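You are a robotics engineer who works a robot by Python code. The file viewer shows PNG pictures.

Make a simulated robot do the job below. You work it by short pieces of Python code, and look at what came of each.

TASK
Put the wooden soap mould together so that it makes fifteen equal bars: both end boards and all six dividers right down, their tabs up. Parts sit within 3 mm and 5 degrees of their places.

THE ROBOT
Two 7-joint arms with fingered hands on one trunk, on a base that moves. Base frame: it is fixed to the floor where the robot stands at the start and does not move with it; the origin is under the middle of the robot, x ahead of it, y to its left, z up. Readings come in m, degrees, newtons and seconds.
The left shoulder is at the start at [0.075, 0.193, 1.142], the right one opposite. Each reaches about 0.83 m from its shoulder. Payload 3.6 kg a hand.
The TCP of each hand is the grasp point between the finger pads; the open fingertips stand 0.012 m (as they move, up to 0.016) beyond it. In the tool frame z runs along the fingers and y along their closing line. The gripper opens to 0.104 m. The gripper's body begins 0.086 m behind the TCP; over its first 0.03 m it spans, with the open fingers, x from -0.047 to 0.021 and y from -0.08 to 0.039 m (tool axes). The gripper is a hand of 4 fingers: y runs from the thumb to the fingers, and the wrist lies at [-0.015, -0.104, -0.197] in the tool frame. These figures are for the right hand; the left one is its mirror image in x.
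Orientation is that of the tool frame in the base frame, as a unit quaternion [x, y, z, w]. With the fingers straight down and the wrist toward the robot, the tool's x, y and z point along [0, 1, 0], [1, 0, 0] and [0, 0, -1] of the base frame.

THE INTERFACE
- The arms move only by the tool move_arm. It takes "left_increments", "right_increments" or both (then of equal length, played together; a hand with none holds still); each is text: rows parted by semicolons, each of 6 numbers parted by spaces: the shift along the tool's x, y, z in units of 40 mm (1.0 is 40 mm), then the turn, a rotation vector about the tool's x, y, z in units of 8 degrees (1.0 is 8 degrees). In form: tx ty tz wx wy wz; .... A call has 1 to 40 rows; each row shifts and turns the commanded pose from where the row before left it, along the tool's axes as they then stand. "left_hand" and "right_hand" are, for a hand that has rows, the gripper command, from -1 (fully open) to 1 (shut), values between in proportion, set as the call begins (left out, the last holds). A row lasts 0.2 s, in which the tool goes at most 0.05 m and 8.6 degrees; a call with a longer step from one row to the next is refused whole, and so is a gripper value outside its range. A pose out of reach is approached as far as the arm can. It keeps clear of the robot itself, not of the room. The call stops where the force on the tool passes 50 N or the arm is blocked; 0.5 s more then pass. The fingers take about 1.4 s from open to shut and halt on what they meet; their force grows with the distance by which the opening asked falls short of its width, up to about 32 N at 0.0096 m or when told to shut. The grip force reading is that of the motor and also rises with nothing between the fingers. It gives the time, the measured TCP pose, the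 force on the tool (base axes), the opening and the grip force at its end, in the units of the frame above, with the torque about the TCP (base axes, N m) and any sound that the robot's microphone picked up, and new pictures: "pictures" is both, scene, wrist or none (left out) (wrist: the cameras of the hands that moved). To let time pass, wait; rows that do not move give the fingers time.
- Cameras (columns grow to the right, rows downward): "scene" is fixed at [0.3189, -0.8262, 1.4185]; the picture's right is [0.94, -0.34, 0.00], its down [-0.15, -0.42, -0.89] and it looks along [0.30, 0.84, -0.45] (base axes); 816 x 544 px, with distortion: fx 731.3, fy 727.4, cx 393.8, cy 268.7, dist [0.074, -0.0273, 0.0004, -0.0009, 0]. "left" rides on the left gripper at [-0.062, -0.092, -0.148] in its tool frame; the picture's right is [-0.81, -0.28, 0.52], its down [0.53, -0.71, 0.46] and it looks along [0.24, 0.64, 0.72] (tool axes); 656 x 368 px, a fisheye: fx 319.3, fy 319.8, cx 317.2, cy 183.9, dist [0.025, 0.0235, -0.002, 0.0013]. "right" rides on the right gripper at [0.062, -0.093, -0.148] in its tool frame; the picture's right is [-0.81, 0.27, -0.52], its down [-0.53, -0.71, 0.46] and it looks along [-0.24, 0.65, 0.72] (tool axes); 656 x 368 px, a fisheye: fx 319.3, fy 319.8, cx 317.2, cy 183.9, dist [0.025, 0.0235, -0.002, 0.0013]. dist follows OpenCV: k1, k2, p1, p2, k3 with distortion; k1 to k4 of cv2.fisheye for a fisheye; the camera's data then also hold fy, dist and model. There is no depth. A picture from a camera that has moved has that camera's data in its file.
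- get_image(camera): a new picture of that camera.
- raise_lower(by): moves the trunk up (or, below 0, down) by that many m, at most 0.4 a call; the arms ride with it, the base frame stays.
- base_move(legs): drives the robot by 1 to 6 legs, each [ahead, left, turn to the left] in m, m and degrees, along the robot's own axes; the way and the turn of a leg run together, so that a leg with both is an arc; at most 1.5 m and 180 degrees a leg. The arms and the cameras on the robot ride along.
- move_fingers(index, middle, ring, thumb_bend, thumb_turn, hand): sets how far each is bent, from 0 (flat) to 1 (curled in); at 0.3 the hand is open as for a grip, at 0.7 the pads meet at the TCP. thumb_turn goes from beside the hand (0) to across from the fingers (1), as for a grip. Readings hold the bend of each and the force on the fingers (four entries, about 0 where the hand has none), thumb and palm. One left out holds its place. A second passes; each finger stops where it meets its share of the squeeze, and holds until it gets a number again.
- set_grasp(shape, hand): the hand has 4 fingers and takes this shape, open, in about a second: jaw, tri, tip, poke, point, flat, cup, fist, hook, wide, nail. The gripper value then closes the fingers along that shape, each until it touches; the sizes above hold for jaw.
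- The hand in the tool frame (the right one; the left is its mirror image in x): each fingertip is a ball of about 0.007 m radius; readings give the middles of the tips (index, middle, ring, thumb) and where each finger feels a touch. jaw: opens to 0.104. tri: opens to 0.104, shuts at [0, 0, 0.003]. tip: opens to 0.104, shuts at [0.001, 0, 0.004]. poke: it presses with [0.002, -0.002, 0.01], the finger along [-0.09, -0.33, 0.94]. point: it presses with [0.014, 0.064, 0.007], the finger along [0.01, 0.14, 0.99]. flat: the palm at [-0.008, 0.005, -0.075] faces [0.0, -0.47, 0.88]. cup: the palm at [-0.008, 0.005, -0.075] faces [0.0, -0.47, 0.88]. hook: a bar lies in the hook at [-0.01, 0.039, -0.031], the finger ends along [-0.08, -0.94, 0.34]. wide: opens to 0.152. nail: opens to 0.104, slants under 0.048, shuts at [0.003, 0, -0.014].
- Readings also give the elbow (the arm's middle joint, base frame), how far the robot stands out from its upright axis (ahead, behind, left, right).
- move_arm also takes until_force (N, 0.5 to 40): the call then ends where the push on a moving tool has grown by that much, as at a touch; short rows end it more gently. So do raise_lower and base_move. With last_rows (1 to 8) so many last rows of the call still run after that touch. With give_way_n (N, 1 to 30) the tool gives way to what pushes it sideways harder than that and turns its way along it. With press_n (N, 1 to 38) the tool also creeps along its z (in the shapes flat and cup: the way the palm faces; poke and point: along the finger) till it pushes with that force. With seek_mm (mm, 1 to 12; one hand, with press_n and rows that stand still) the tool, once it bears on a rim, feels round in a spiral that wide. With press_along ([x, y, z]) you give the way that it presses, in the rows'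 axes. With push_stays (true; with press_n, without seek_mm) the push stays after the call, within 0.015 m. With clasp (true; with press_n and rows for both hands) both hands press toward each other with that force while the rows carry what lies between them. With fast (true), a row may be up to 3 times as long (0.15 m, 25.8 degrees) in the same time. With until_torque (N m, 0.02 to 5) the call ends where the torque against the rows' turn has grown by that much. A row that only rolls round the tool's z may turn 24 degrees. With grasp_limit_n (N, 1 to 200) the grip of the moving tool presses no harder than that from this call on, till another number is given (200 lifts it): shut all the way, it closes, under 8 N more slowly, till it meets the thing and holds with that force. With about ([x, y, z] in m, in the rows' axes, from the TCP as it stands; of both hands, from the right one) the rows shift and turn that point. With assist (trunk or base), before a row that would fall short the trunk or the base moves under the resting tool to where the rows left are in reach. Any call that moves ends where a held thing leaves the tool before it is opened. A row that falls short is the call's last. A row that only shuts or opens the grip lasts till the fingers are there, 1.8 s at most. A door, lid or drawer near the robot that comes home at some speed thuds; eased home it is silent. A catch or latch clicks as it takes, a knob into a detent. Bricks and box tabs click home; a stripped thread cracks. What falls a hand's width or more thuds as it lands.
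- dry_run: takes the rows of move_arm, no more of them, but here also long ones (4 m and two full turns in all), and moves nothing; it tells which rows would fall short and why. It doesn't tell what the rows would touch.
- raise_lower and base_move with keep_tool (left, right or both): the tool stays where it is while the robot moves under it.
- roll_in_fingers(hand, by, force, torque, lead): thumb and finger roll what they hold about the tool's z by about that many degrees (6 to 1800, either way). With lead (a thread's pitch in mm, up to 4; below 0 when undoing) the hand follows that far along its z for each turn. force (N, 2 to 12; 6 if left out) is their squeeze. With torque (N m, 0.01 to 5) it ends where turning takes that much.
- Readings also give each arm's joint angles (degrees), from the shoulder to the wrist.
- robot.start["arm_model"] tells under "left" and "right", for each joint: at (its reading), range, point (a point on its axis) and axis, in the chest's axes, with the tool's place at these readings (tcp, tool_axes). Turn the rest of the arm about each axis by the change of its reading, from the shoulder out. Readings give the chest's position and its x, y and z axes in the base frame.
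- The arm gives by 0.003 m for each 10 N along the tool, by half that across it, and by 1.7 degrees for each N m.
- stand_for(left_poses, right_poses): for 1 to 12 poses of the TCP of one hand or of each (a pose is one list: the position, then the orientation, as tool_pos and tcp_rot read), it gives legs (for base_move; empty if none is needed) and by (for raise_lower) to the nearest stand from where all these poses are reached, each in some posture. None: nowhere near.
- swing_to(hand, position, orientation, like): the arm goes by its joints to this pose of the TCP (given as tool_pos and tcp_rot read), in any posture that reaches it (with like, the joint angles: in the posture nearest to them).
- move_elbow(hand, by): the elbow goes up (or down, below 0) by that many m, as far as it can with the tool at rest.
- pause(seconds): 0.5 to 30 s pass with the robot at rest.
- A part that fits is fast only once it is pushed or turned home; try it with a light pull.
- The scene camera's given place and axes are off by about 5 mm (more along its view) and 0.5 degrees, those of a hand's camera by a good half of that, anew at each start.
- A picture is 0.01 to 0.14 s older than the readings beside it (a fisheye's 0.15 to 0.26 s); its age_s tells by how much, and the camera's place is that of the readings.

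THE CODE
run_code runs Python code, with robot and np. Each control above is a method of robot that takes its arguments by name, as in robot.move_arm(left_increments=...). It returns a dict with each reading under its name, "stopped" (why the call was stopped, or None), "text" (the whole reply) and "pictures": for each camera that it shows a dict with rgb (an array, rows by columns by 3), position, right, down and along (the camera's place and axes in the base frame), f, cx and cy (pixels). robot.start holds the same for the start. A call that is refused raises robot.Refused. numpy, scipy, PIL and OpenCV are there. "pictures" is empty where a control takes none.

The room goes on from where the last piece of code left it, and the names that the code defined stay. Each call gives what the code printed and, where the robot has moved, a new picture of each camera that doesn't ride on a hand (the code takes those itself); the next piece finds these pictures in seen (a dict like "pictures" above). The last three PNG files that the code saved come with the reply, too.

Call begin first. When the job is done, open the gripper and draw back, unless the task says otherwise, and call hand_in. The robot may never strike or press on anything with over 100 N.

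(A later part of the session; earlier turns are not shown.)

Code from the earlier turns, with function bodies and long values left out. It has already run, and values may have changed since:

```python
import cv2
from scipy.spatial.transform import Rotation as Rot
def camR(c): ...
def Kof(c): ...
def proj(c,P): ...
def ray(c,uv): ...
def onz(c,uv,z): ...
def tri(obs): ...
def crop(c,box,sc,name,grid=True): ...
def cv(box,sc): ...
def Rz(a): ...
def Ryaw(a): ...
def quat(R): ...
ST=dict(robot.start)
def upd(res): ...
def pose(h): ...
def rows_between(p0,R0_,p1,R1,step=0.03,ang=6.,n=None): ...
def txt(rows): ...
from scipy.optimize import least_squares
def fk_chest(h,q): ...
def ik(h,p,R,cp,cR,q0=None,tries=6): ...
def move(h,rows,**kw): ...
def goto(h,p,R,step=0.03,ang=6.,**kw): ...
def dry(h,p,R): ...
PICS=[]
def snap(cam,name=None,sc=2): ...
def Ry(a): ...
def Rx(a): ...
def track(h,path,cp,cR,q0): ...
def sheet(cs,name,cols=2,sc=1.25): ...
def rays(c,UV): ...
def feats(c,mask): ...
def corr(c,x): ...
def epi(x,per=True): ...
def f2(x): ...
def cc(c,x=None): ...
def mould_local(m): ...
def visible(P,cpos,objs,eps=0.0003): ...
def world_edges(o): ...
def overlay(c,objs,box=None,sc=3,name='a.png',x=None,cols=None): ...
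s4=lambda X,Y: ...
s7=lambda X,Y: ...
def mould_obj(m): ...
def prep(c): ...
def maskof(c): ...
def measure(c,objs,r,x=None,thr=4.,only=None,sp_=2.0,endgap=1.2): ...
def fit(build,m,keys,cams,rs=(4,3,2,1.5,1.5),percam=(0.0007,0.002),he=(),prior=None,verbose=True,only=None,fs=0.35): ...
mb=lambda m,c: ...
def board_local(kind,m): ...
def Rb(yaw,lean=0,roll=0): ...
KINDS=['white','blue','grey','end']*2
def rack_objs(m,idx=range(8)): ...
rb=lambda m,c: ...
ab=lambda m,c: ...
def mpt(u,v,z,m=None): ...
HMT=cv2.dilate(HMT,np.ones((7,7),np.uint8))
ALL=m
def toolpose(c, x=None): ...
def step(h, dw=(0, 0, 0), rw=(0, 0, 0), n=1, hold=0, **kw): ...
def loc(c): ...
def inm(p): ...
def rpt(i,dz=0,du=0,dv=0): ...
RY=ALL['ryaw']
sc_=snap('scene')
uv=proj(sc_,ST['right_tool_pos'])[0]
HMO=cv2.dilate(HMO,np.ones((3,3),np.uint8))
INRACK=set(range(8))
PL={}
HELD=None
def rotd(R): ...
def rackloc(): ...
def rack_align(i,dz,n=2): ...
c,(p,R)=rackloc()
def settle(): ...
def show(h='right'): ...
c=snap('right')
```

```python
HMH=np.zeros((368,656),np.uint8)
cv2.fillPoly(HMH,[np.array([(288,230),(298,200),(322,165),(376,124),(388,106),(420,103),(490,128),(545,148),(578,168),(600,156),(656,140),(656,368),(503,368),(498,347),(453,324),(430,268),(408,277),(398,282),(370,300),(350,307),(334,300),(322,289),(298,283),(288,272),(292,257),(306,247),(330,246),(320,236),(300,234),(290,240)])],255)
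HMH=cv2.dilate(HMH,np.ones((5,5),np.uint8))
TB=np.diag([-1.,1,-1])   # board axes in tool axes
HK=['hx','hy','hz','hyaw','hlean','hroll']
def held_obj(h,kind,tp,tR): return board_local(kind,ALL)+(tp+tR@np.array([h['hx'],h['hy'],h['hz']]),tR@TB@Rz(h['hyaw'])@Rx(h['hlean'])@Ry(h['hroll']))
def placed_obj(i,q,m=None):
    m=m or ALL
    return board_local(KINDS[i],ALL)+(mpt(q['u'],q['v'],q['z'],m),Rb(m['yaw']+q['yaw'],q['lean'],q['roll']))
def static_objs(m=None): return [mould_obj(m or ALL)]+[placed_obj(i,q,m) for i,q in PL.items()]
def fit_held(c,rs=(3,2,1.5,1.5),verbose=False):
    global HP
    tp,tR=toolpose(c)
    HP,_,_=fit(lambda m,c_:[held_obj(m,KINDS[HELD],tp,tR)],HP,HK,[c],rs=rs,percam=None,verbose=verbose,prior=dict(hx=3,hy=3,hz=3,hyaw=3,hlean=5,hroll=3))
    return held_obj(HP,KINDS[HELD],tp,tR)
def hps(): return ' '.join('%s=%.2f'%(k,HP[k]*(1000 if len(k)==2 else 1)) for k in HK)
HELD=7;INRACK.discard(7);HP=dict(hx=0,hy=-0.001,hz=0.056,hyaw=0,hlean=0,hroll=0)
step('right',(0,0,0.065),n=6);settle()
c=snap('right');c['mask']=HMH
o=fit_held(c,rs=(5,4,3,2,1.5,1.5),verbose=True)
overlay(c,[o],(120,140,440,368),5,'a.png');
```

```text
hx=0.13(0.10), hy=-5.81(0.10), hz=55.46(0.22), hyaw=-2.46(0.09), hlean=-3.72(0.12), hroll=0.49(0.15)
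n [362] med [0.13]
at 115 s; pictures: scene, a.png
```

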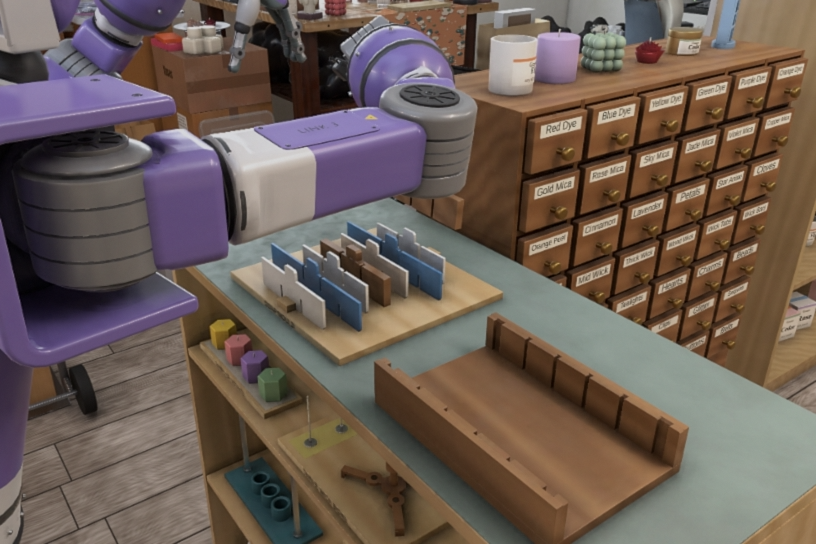

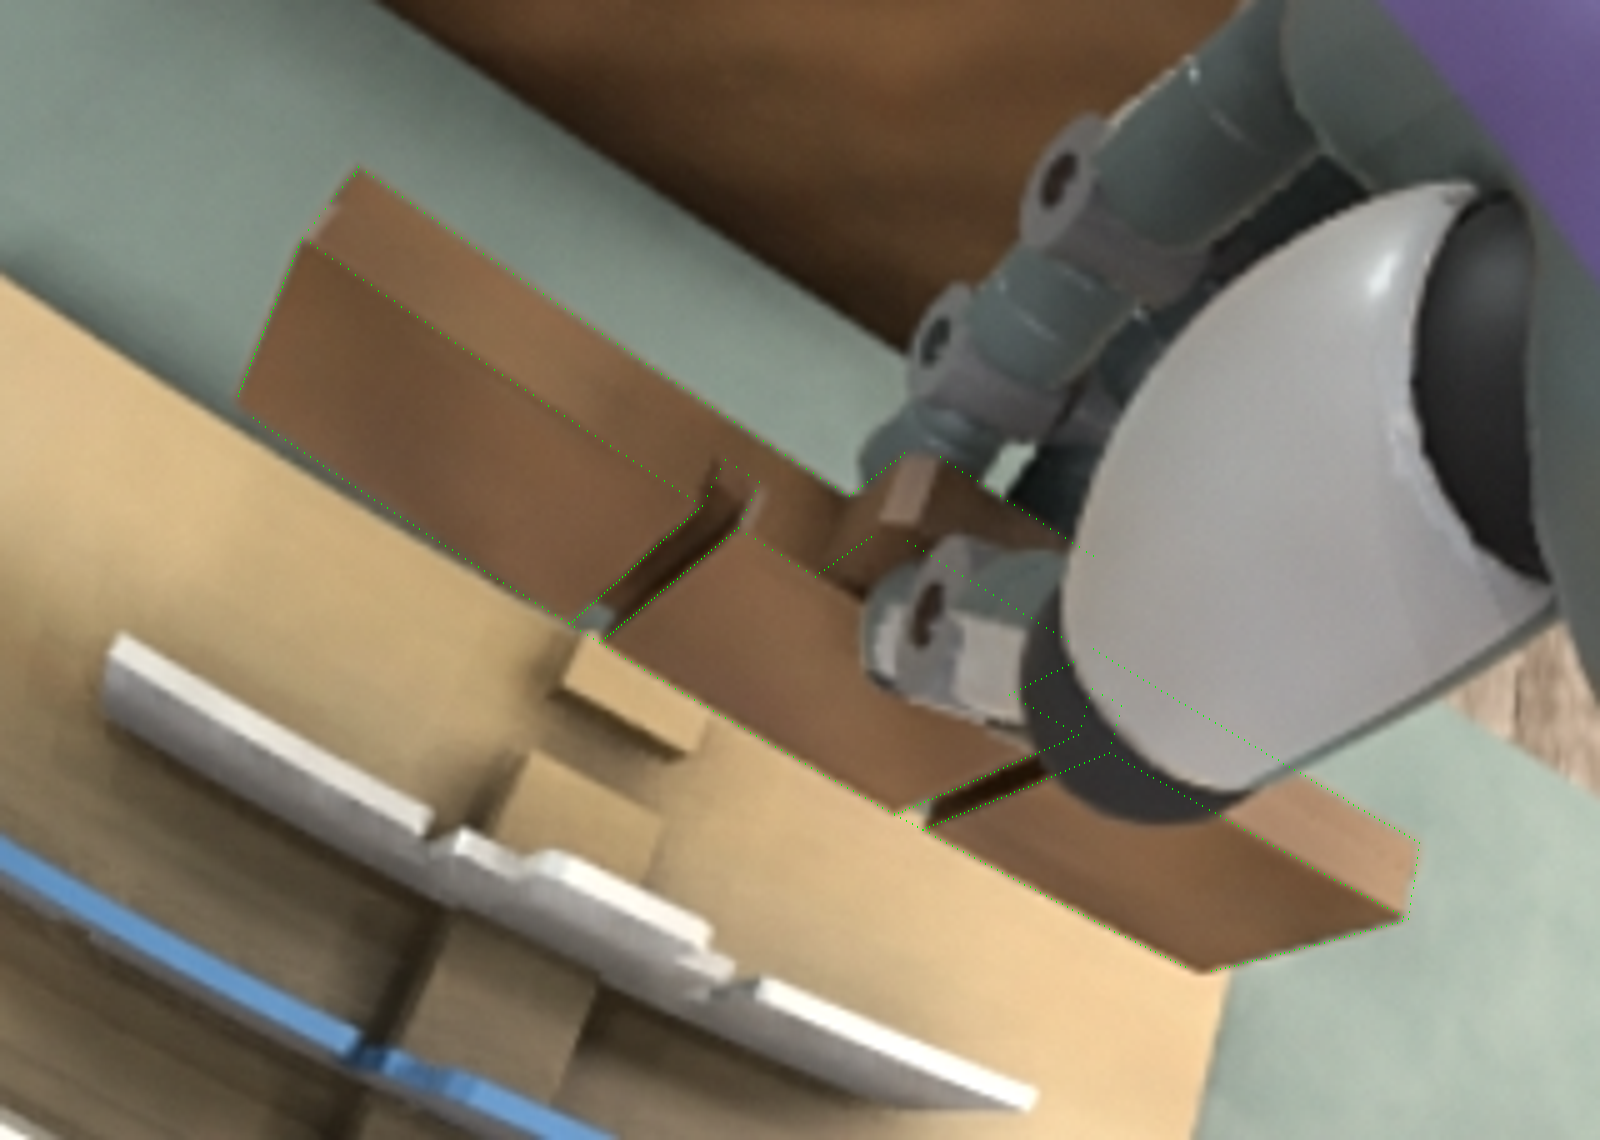

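```python
def tool_for(u,v,z,yaw):
    Rw=Rb(ALL['yaw']+yaw);pw=mpt(u,v,z)
    Rt=Rw@(TB@Rz(HP['hyaw'])@Rx(HP['hlean'])@Ry(HP['hroll'])).T
    return pw-Rt@np.array([HP['hx'],HP['hy'],HP['hz']]),Rt
def look(yaw,name=None,box=(60,100,460,368),sc=4,refit=True,rs=(3,2,1.5),pr_=True):
    settle();c=snap('right');c['mask']=HMH
    def b_(m,c_): return static_objs()+[ho]
    n=1+len(PL)
    for it in range(2):
        ho=held_obj(HP,KINDS[HELD],*toolpose(c))
        _,DX,_=fit(b_,ALL,[],[c],rs=(4,3,2) if it==0 else (1.5,1.5),percam=(0.002,0.003),verbose=False,only=[0]);c['dx']=DX[0]
        if refit and it==0:
            tp,tR=toolpose(c);so=static_objs()
            hp,_,_=fit(lambda m,c_:[held_obj(m,KINDS[HELD],tp,tR)]+so,HP,HK,[c],rs=rs,percam=None,verbose=False,only=[0],prior=dict(hx=1,hy=1,hz=1,hyaw=1,hlean=2,hroll=1));HP.update(hp)
    ho=held_obj(HP,KINDS[HELD],*toolpose(c))
    pm=inm(ho[2]);er=rotd(Rb(ALL['yaw']+yaw).T@ho[3])
    c['board']=(ho[2],ho[3])
    if pr_: print('board u,v,z',np.round(pm,2),'lean,roll,yaw',np.round(er,2),'|',hps(),'| F',ST['right_force'],'dx',np.round(c['dx'][:3]*1000,1))
    if name: overlay(c,static_objs()+[ho],box,sc,name)
    return c,pm,er
def correct(c,u,v,z,yaw,n=None,**kw):
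    tp,tR=toolpose(c);pt,Rt=tool_for(u,v,z,yaw)
    dw=pt-tp;rw=rotd(Rt@tR.T)
    return step('right',dw,rw,n=n or max(1,int(np.ceil(np.linalg.norm(dw)/0.004)),int(np.ceil(np.linalg.norm(rw)/1.5))),**kw)
goto('right',[0.67,-0.05,1.04],Ryaw(30))
pt,Rt=tool_for(0,0.119,0.075,90);print(dry('right',pt,Rt))
goto('right',pt,Rt)
c,pm,er=look(90,'a.png')
correct(c,0,0.119,0.052,90,until_force=3)
c,pm,er=look(90,'b.png')
```

```text
every row is in reach
right fingertips at the last pose, as now bent (base frame): [[0.613, -0.155, 1.021], [0.63, -0.149, 1.022], [0.65, -0.161, 1.091], [0.627, -0.169, 1.023]]
board u,v,z [  0.13 120.67  75.7 ] lean,roll,yaw [-0.19  0.35  2.43] | hx=-0.02 hy=-6.32 hz=55.59 hyaw=0.05 hlean=-4.07 hroll=0.95 | F [0.6, 0.0, -0.6] dx [ 0.1 -0.8  0.3]
board u,v,z [  0.53 118.13  51.54] lean,roll,yaw [ 0.04 -0.16  0.75] | hx=-0.18 hy=-6.37 hz=55.89 hyaw=0.87 hlean=-3.95 hroll=0.94 | F [-0.2, 0.1, -1.0] dx [ 0.6 -0.6  0.6]
at 123 s; pictures: scene, a.png, b.png
```

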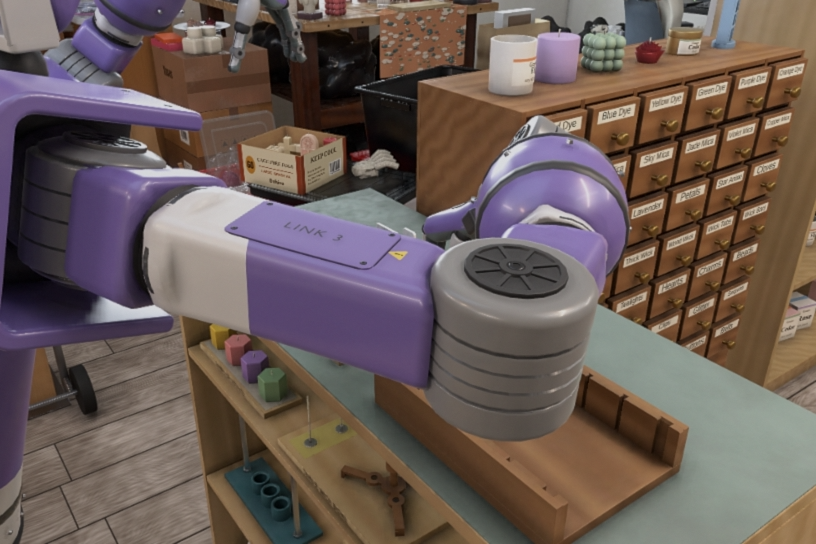

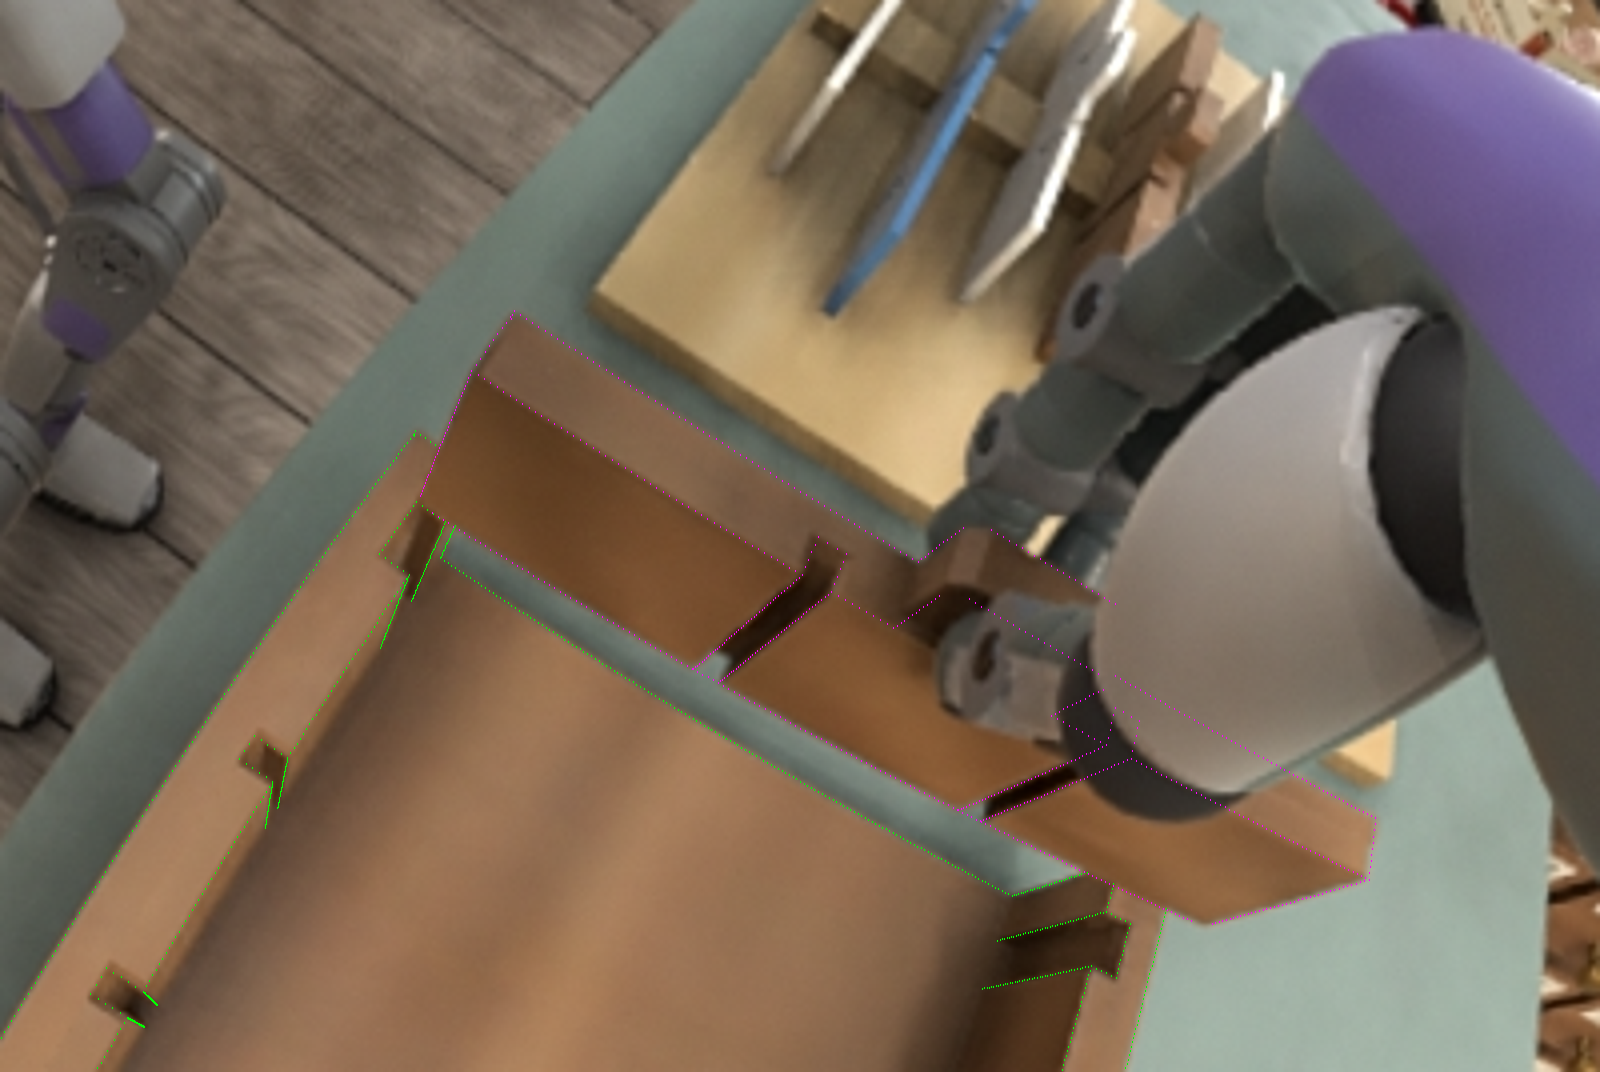

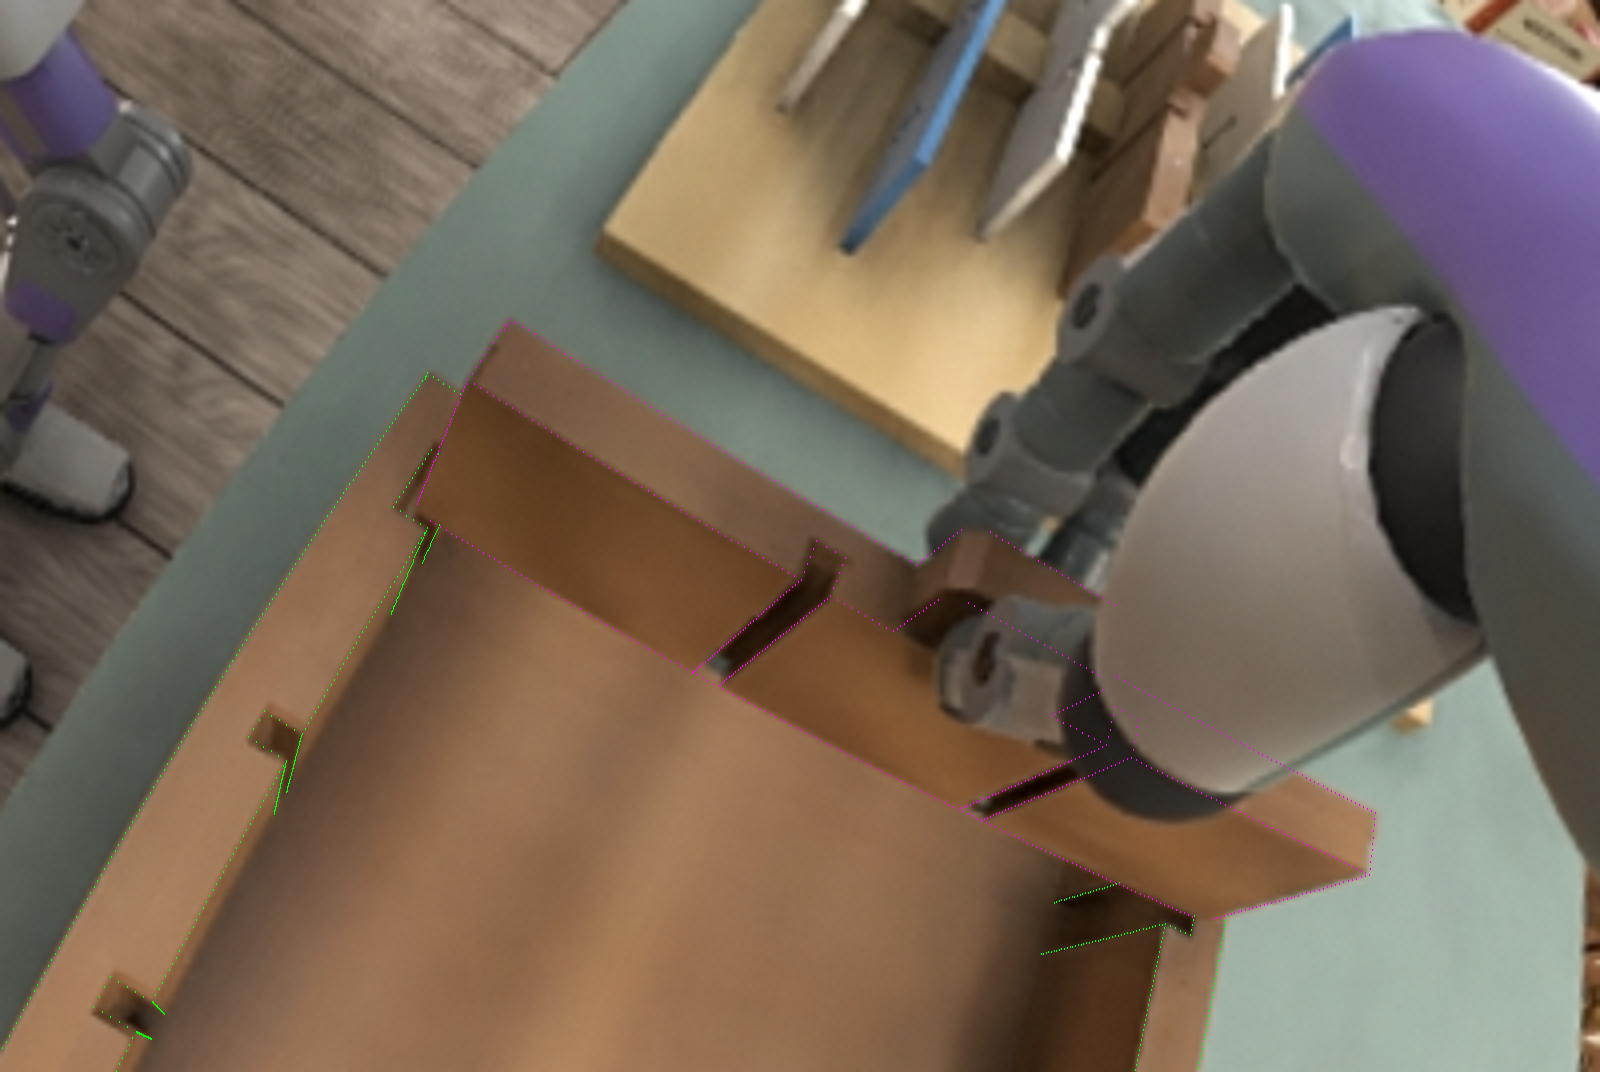

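```python
for i in range(4):
    c,pm,er=look(90);print(ST['clock'],ST['right_fingertips'],ST['right_finger forces'],ST['right_bend']);upd(robot.pause(seconds=1.5))
```

```text
board u,v,z [  0.53 118.14  51.71] lean,roll,yaw [ 0.04 -0.12  0.78] | hx=-0.15 hy=-6.39 hz=55.84 hyaw=0.88 hlean=-3.95 hroll=0.97 | F [-0.1, -0.7, -0.7] dx [ 0.6 -0.7  0.6]
123.8 [[0.0075, 0.0064, 0.0033], [-0.0089, 0.0085, 0.0043], [-0.0245, -0.0052, -0.0655], [-0.0008, -0.0109, 0.0016]] [14.9, 15.9, 0.0, 0.0, 30.9, 0.1] [0.69, 0.69, 1.0, 0.67, 1.0]
board u,v,z [  1.18 118.36  51.89] lean,roll,yaw [ 0.56 -0.99 -0.58] | hx=-0.82 hy=-6.16 hz=55.64 hyaw=-0.49 hlean=-3.44 hroll=0.02 | F [-0.2, 0.1, -1.5] dx [ 0.6 -0.8  0.6]
125.9 [[0.0075, 0.0064, 0.0033], [-0.009, 0.0065, 0.0028], [-0.0245, -0.0052, -0.0655], [0.0006, -0.01, 0.0025]] [15.4, 16.3, 0.1, 0.0, 31.7, 0.0] [0.69, 0.7, 1.0, 0.67, 1.0]
board u,v,z [  1.22 118.41  51.83] lean,roll,yaw [ 0.55 -1.07 -0.63] | hx=-0.87 hy=-6.14 hz=55.70 hyaw=-0.54 hlean=-3.45 hroll=-0.06 | F [-0.5, 0.1, -0.8] dx [ 0.6 -0.7  0.6]
128.0 [[0.0075, 0.0064, 0.0033], [-0.009, 0.0065, 0.0028], [-0.0245, -0.0052, -0.0655], [0.0006, -0.01, 0.0025]] [15.4, 16.3, 0.0, 0.0, 31.7, 0.0] [0.69, 0.7, 1.0, 0.67, 1.0]
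board u,v,z [  2.7  118.99  52.48] lean,roll,yaw [ 1.98 -1.08 -0.98] | hx=-2.36 hy=-5.51 hz=55.04 hyaw=-0.90 hlean=-1.98 hroll=-0.06 | F [1.0, 0.2, -2.6] dx [ 0.5 -0.9  0.7]
130.1 [[0.0077, 0.0029, 0.0025], [-0.0107, 0.009, 0.0038], [-0.0245, -0.0052, -0.0655], [-0.0009, -0.0085, 0.0025]] [14.0, 22.7, 0.0, 0.1, 26.6, 0.0] [0.71, 0.68, 1.0, 0.68, 1.0]
at 132 s; pictures: scene
```

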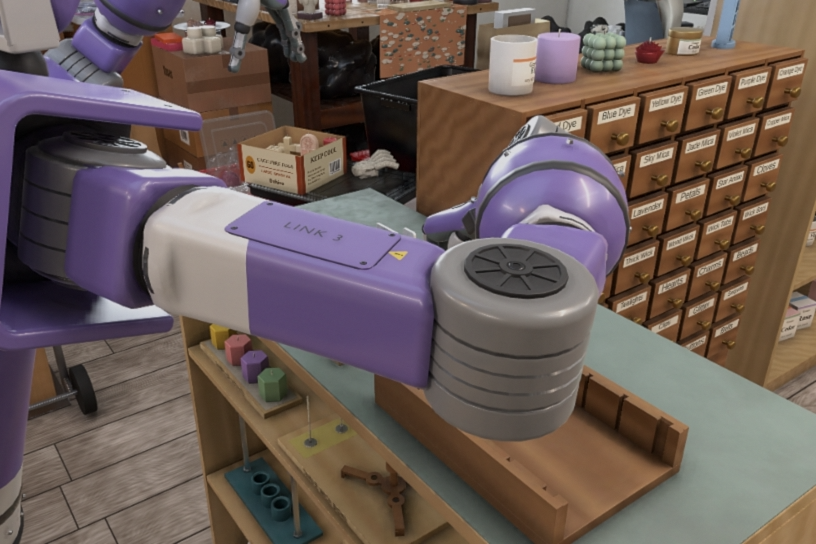

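```python
show()
crop(PICS[-1],(260,190,400,320),6,'a.png');crop(PICS[-4],(260,190,400,320),6,'b.png')
c=snap('right');crop(c,(130,130,440,368),4,'c.png')
```

```text
pos [0.6227, -0.1616, 1.0017] F [0.3, -0.3, -1.0] M [-0.01, -0.02, -0.01] w 0.0 gf 31.8 ff [0.0, 20.5, 0.1, 0.1, 0.0, 0.0] tips [[0.0089, 0.0036, 0.0042], [-0.0102, -0.0036, -0.0003], [-0.0245, -0.0052, -0.0655], [0.01, 0.0003, -0.0003]]
at 132 s; pictures: a.png, b.png, c.png
```

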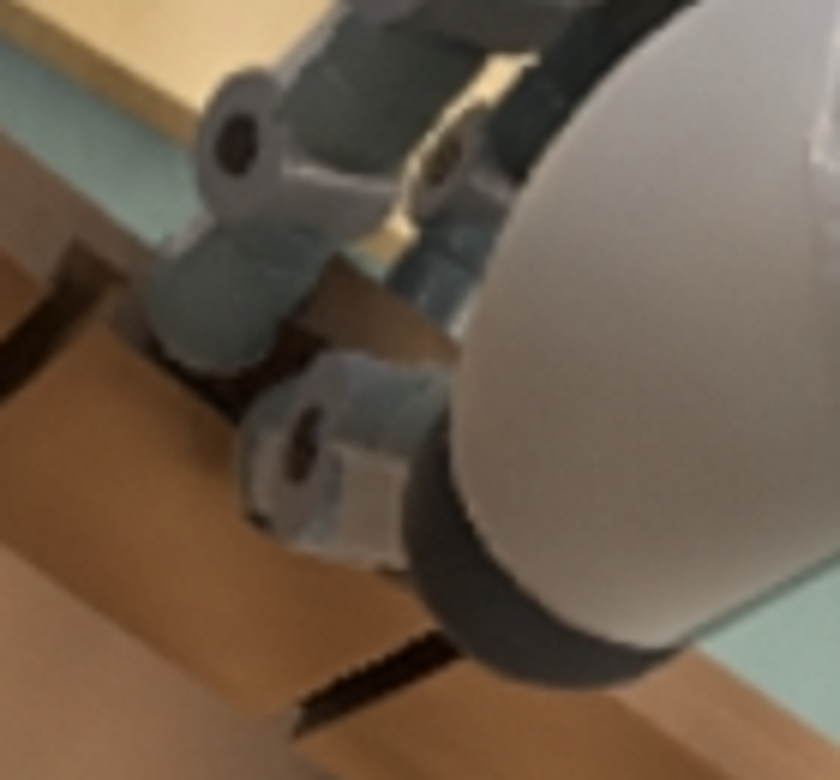

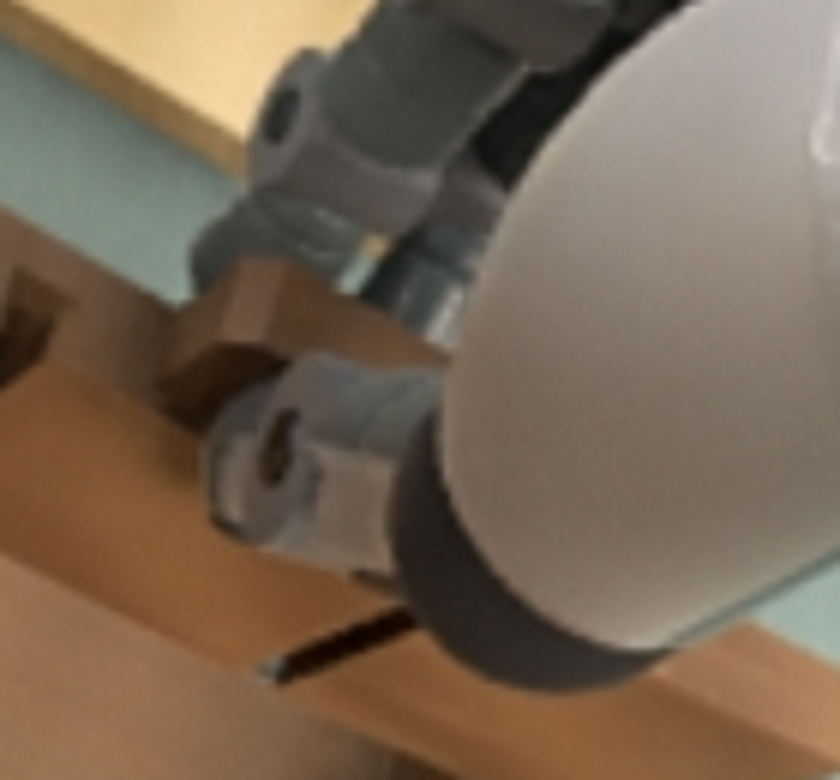

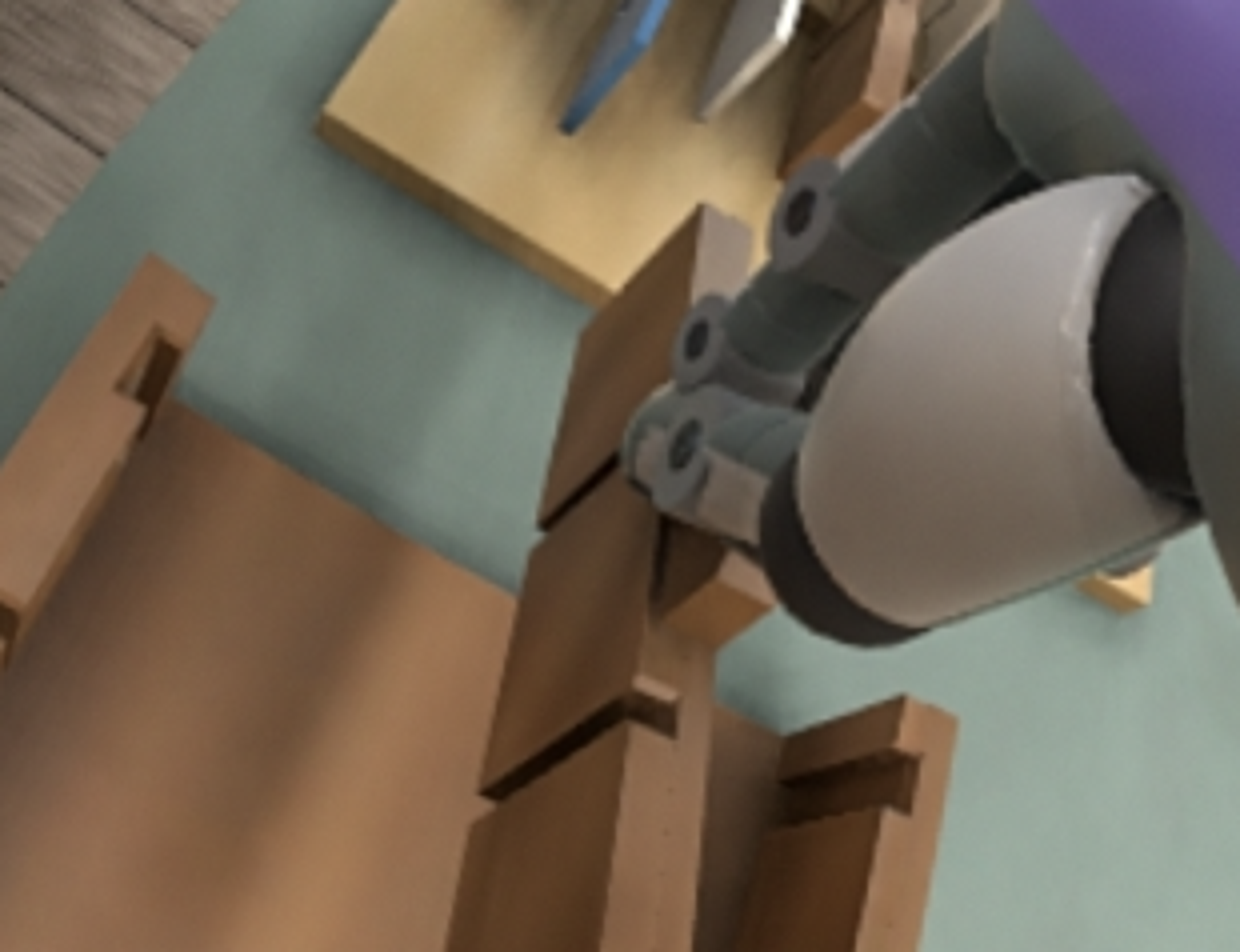

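```python
c=snap('right','a.png')
res=upd(robot.pause(seconds=0.5));print(res['text'])
c=snap('right','b.png');snap('left','c.png');
```

```text
clock: 132.1
left_tool_pos: [0.5178, 0.2923, 1.1887]
left_tcp_rot: [0.535, 0.845, 0.001, 0.0]
left_force: [0.1, -0.1, 0.3]
left_mean force: [0.01, -0.3, 0.09]
left_moment: [-0.01, 0.01, 0.0]
left_width: 0.1038
left_gripper_force: 0.1
left_shape: jaw
left_bend: [0.3, 0.3, 0.3, 0.3, 0.97]
left_finger forces: [0.1, 0.0, 0.1, 0.0, 0.1, 0.1]
left_fingertips: [[-0.0062, 0.0588, 0.0032], [0.0107, 0.0587, 0.0043], [0.0279, 0.0596, -0.0006], [0.0001, -0.0588, 0.0019]]
left_joint angles: [99.7, 41.8, -30.2, 107.2, 57.6, -115.2, 37.9]
left_elbow: [0.2535, 0.343, 1.1652]
right_tool_pos: [0.6227, -0.1616, 1.0017]
right_tcp_rot: [-0.141, 0.989, 0.037, 0.005]
right_force: [-0.1, 0.1, -1.3]
right_mean force: [0.02, 0.03, -0.55]
right_moment: [-0.01, 0.01, 0.02]
right_width: 0.0
right_gripper_force: 32.0
right_shape: tri
right_bend: [0.7, 0.74, 1.0, 0.73, 0.98]
right_finger forces: [0.0, 22.7, 0.0, 0.0, 0.0, 0.0]
right_fingertips: [[0.0089, 0.0036, 0.0042], [-0.0102, -0.0036, -0.0003], [-0.0245, -0.0052, -0.0655], [0.01, 0.0003, -0.0003]]
right_touch: [-, [-0.0056, 0.0009, -0.0016], -, -]
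right_joint angles: [97.9, 75.6, -72.6, 111.9, 117.1, -63.9, -52.4]
right_elbow: [0.5059, -0.5129, 1.1813]
trunk travel left (down, up): [-0.435, 0.101]
robot x, y, heading: [0.1444, -0.1427, 25.2]
stands out: [0.598, 0.26, 0.468, 0.556]
chest position: [0.1844, -0.1198, 1.2135]
chest axes: [[0.8194, 0.3875, -0.4224], [-0.4275, 0.904, 0.0], [0.3819, 0.1806, 0.9064]]
at 132 s; pictures: scene, a.png, b.png, c.png
```

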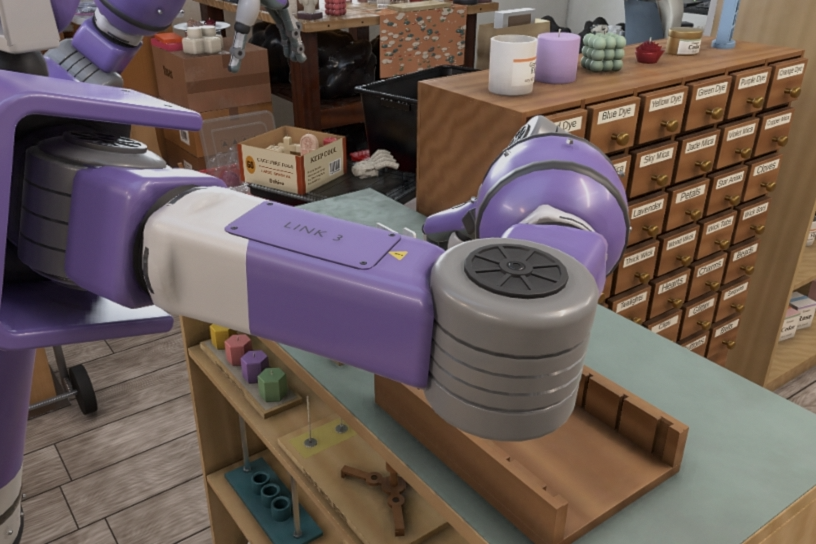

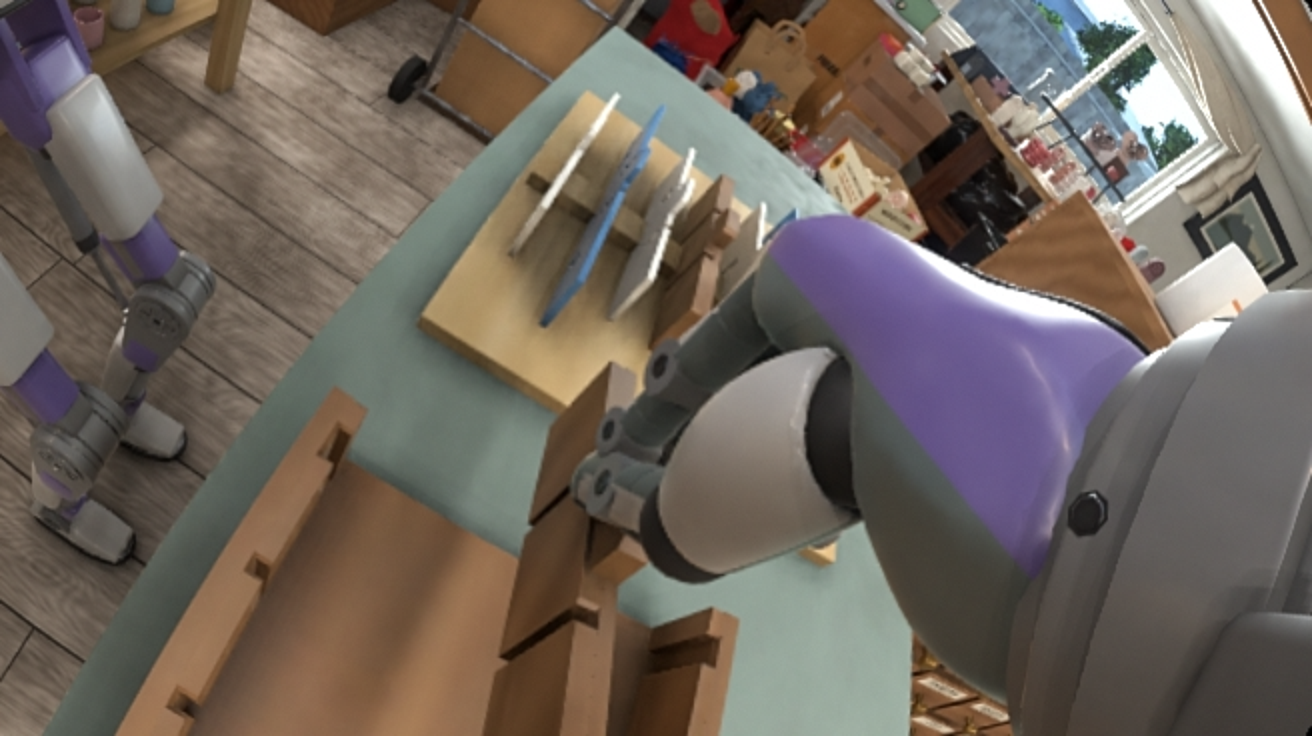

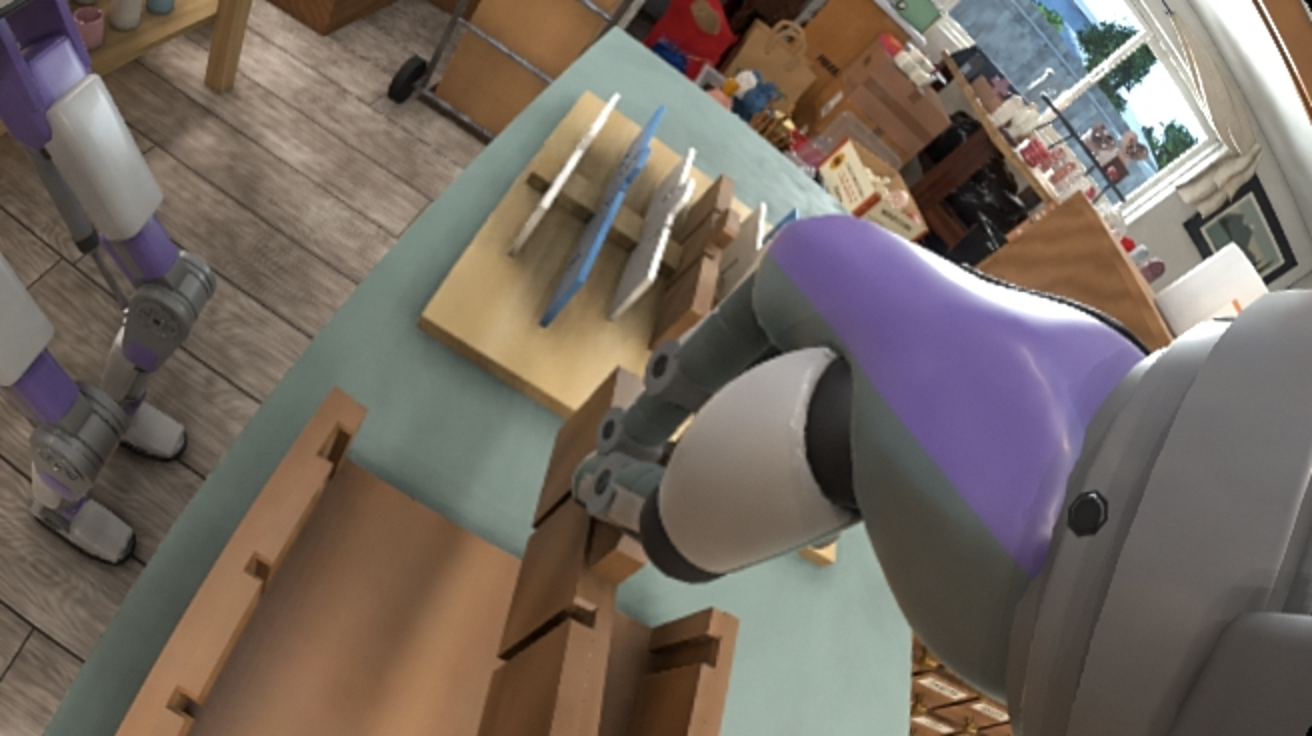

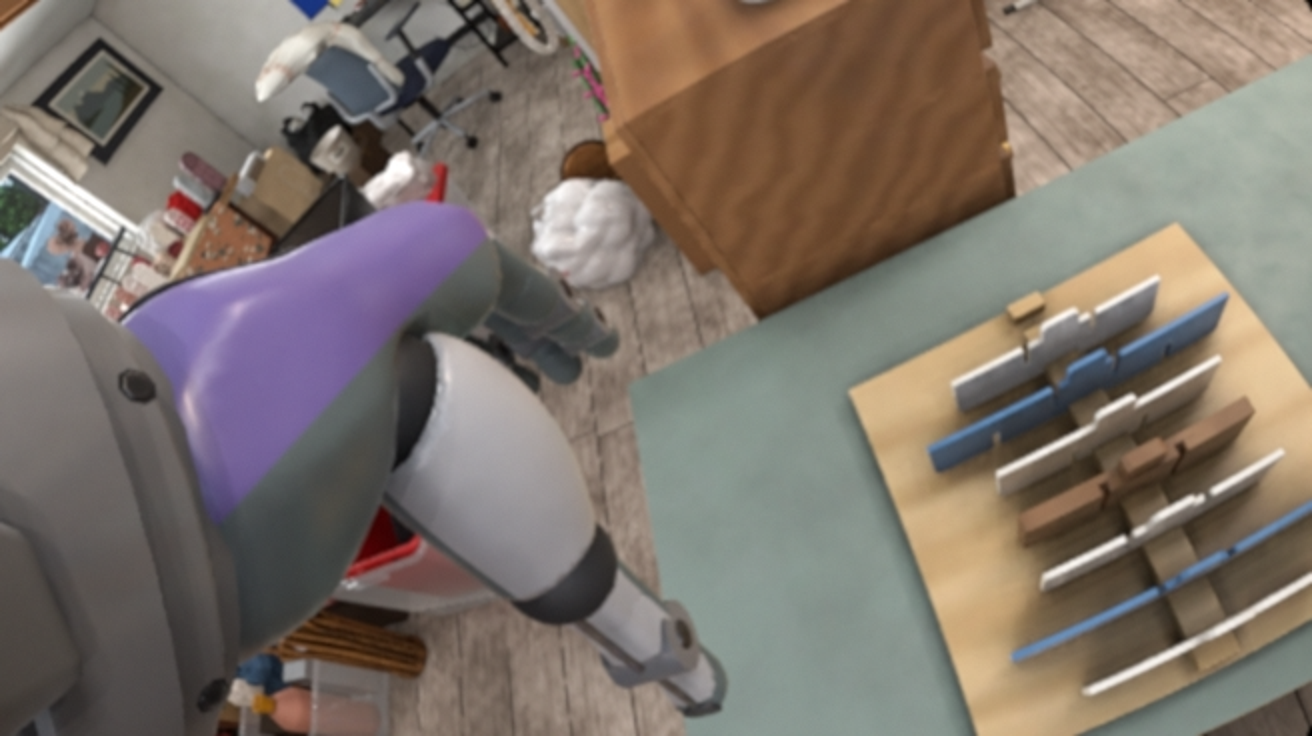

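```python
c=PICS[-2];c['dx']=PICS[-7].get('dx',np.zeros(6)) if False else np.zeros(6);print(c['cam'])
HMX=HMH.copy();cv2.fillPoly(HMX,[np.array([(283,235),(300,222),(340,230),(340,275),(318,268),(292,258)])],255);c['mask']=HMX
tp,tR=toolpose(c);k=cc(c)
pl=np.array([(-0.0827,-0.006,0.045),(-0.0827,-0.006,0),(-0.027,-0.006,0),(0.027,-0.006,0),(0.027,-0.006,0.045)]);px=np.array([(618,368),(556,440),(535,528),(500,657),(570,610)])/2-0.5
def f(x):
    o=held_obj(dict(zip(HK,x)),'end',tp,tR);return (proj(k,pl@o[3].T+o[2])-px).ravel()
s_=least_squares(f,[0,0,0.055,-70,0,0],x_scale=[.001]*3+[1]*3);print(s_.x,s_.fun)
HP=dict(zip(HK,s_.x));o=fit_held(c,verbose=True)
print(inm(o[2]),Rot.from_matrix(Rz(ALL['yaw']-90).T@o[3]).as_euler('ZXY',degrees=True))
overlay(c,[mould_obj(ALL),o],(120,140,440,368),5,'a.png');
```

```text
right
[ -0.0027  -0.0187   0.0633 -87.9779  -1.4218 -15.2456] [-0.6639  1.377   1.5464 -2.9409 -1.1992  2.1378 -0.0112  0.4658  0.3469 -1.0452]
hx=1.41(0.20), hy=-23.69(0.34), hz=51.82(0.71), hyaw=-88.67(0.09), hlean=-2.07(0.16), hroll=-16.47(0.24)
n [258] med [0.15]
[-1.4539 99.7094 54.1254] [  1.4099  -0.9184 -12.4673]
at 132 s; pictures: a.png
```

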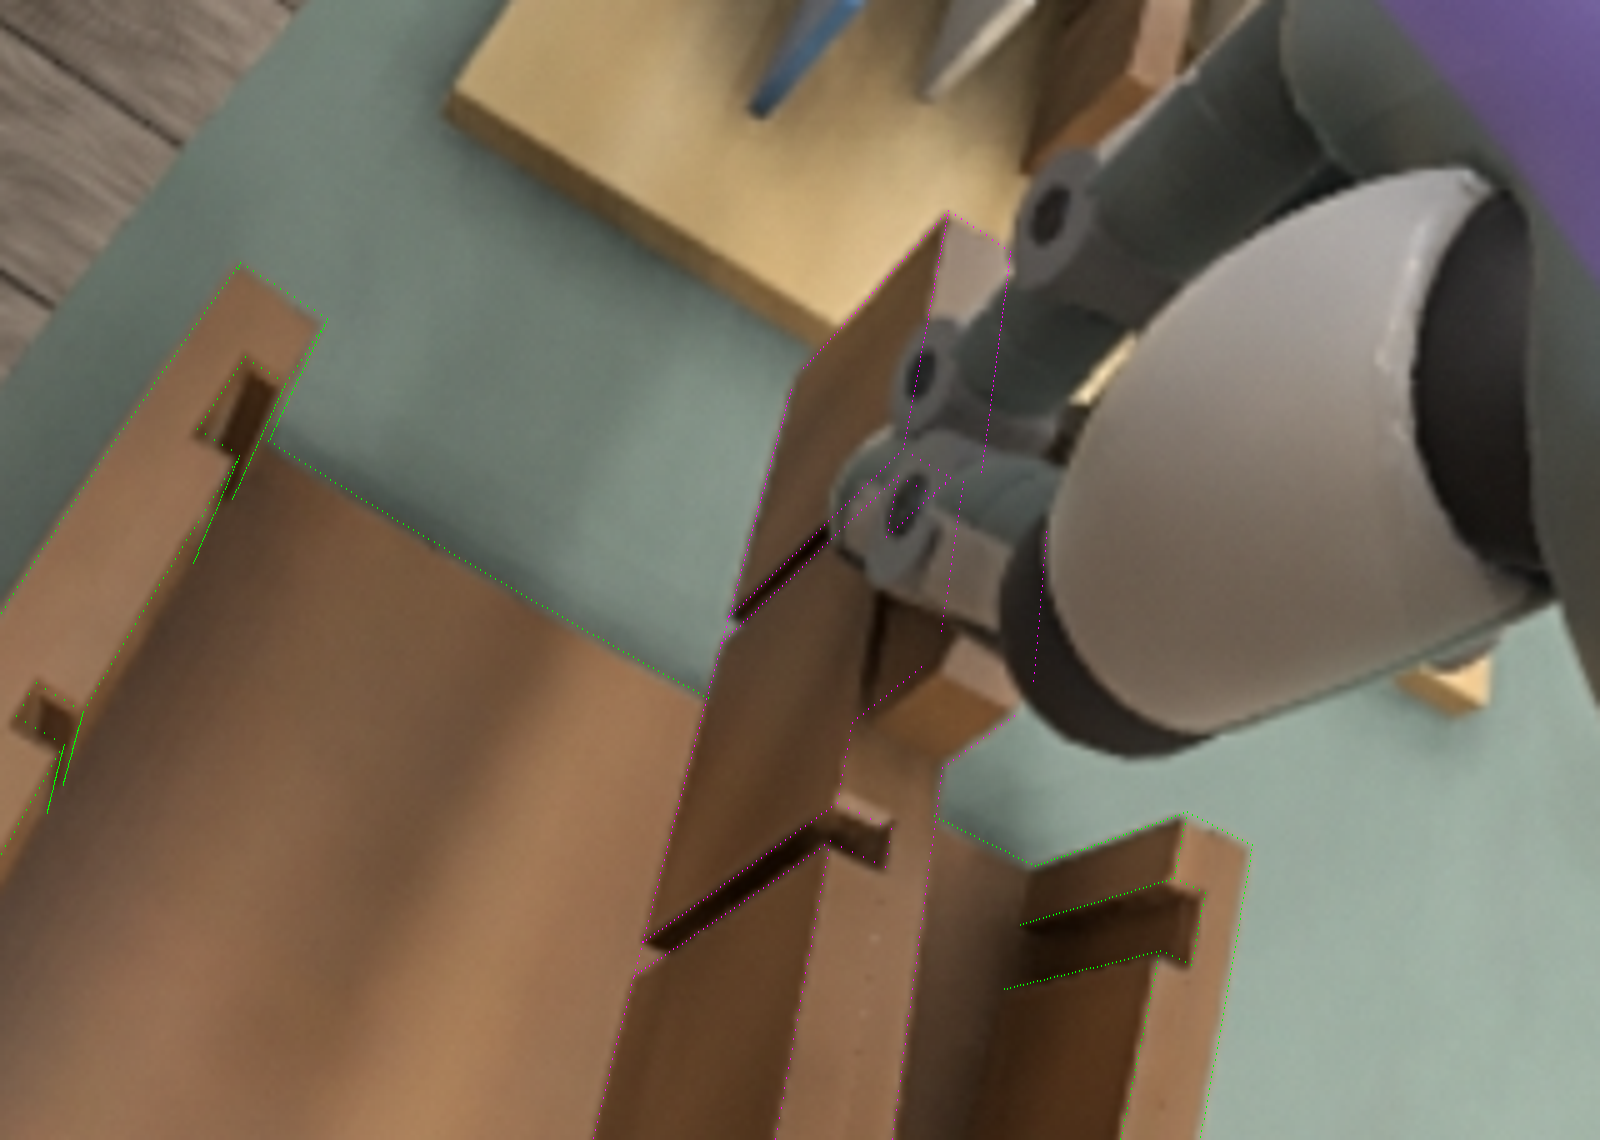

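```python
tp,tR=toolpose(c);pt,Rt=tool_for(0,0.025,0.016,0)
print(inm(pt),rotd(Rt@tR.T))
res=step('right',pt-tp,rotd(Rt@tR.T),n=6,hold=1)
print(res['stopped']);show()
c=snap('right');c['mask']=HMX
o=fit_held(c,rs=(8,5,3,2,1.5),verbose=True)
print(inm(o[2]),Rot.from_matrix(Rz(ALL['yaw']-90).T@o[3]).as_euler('ZXY',degrees=True))
overlay(c,[mould_obj(ALL),o],(120,100,440,368),5,'a.png');
```

```text
[ 0.0854 32.9801 72.4316] [12.1901  2.7699 -1.5042]
None
pos [0.6496, -0.2438, 0.9664] F [-0.8, 0.1, -1.5] M [0.0, 0.02, -0.02] w 0.0 gf 32.7 ff [0.1, 17.7, 0.0, 0.1, 0.1, 0.1] tips [[0.0099, 0.0051, 0.0052], [-0.0106, -0.0082, -0.0022], [-0.0245, -0.0052, -0.0655], [0.0102, 0.0013, -0.0005]]
hx=1.44(0.29), hy=-26.86(0.40), hz=50.01(0.86), hyaw=-88.82(0.15), hlean=-1.33(0.17), hroll=-16.92(0.24)
n [242] med [0.15]
[ 0.0263 23.4207 17.3185] [-0.3233  0.5595 -0.3322]
at 134 s; pictures: scene, a.png
```

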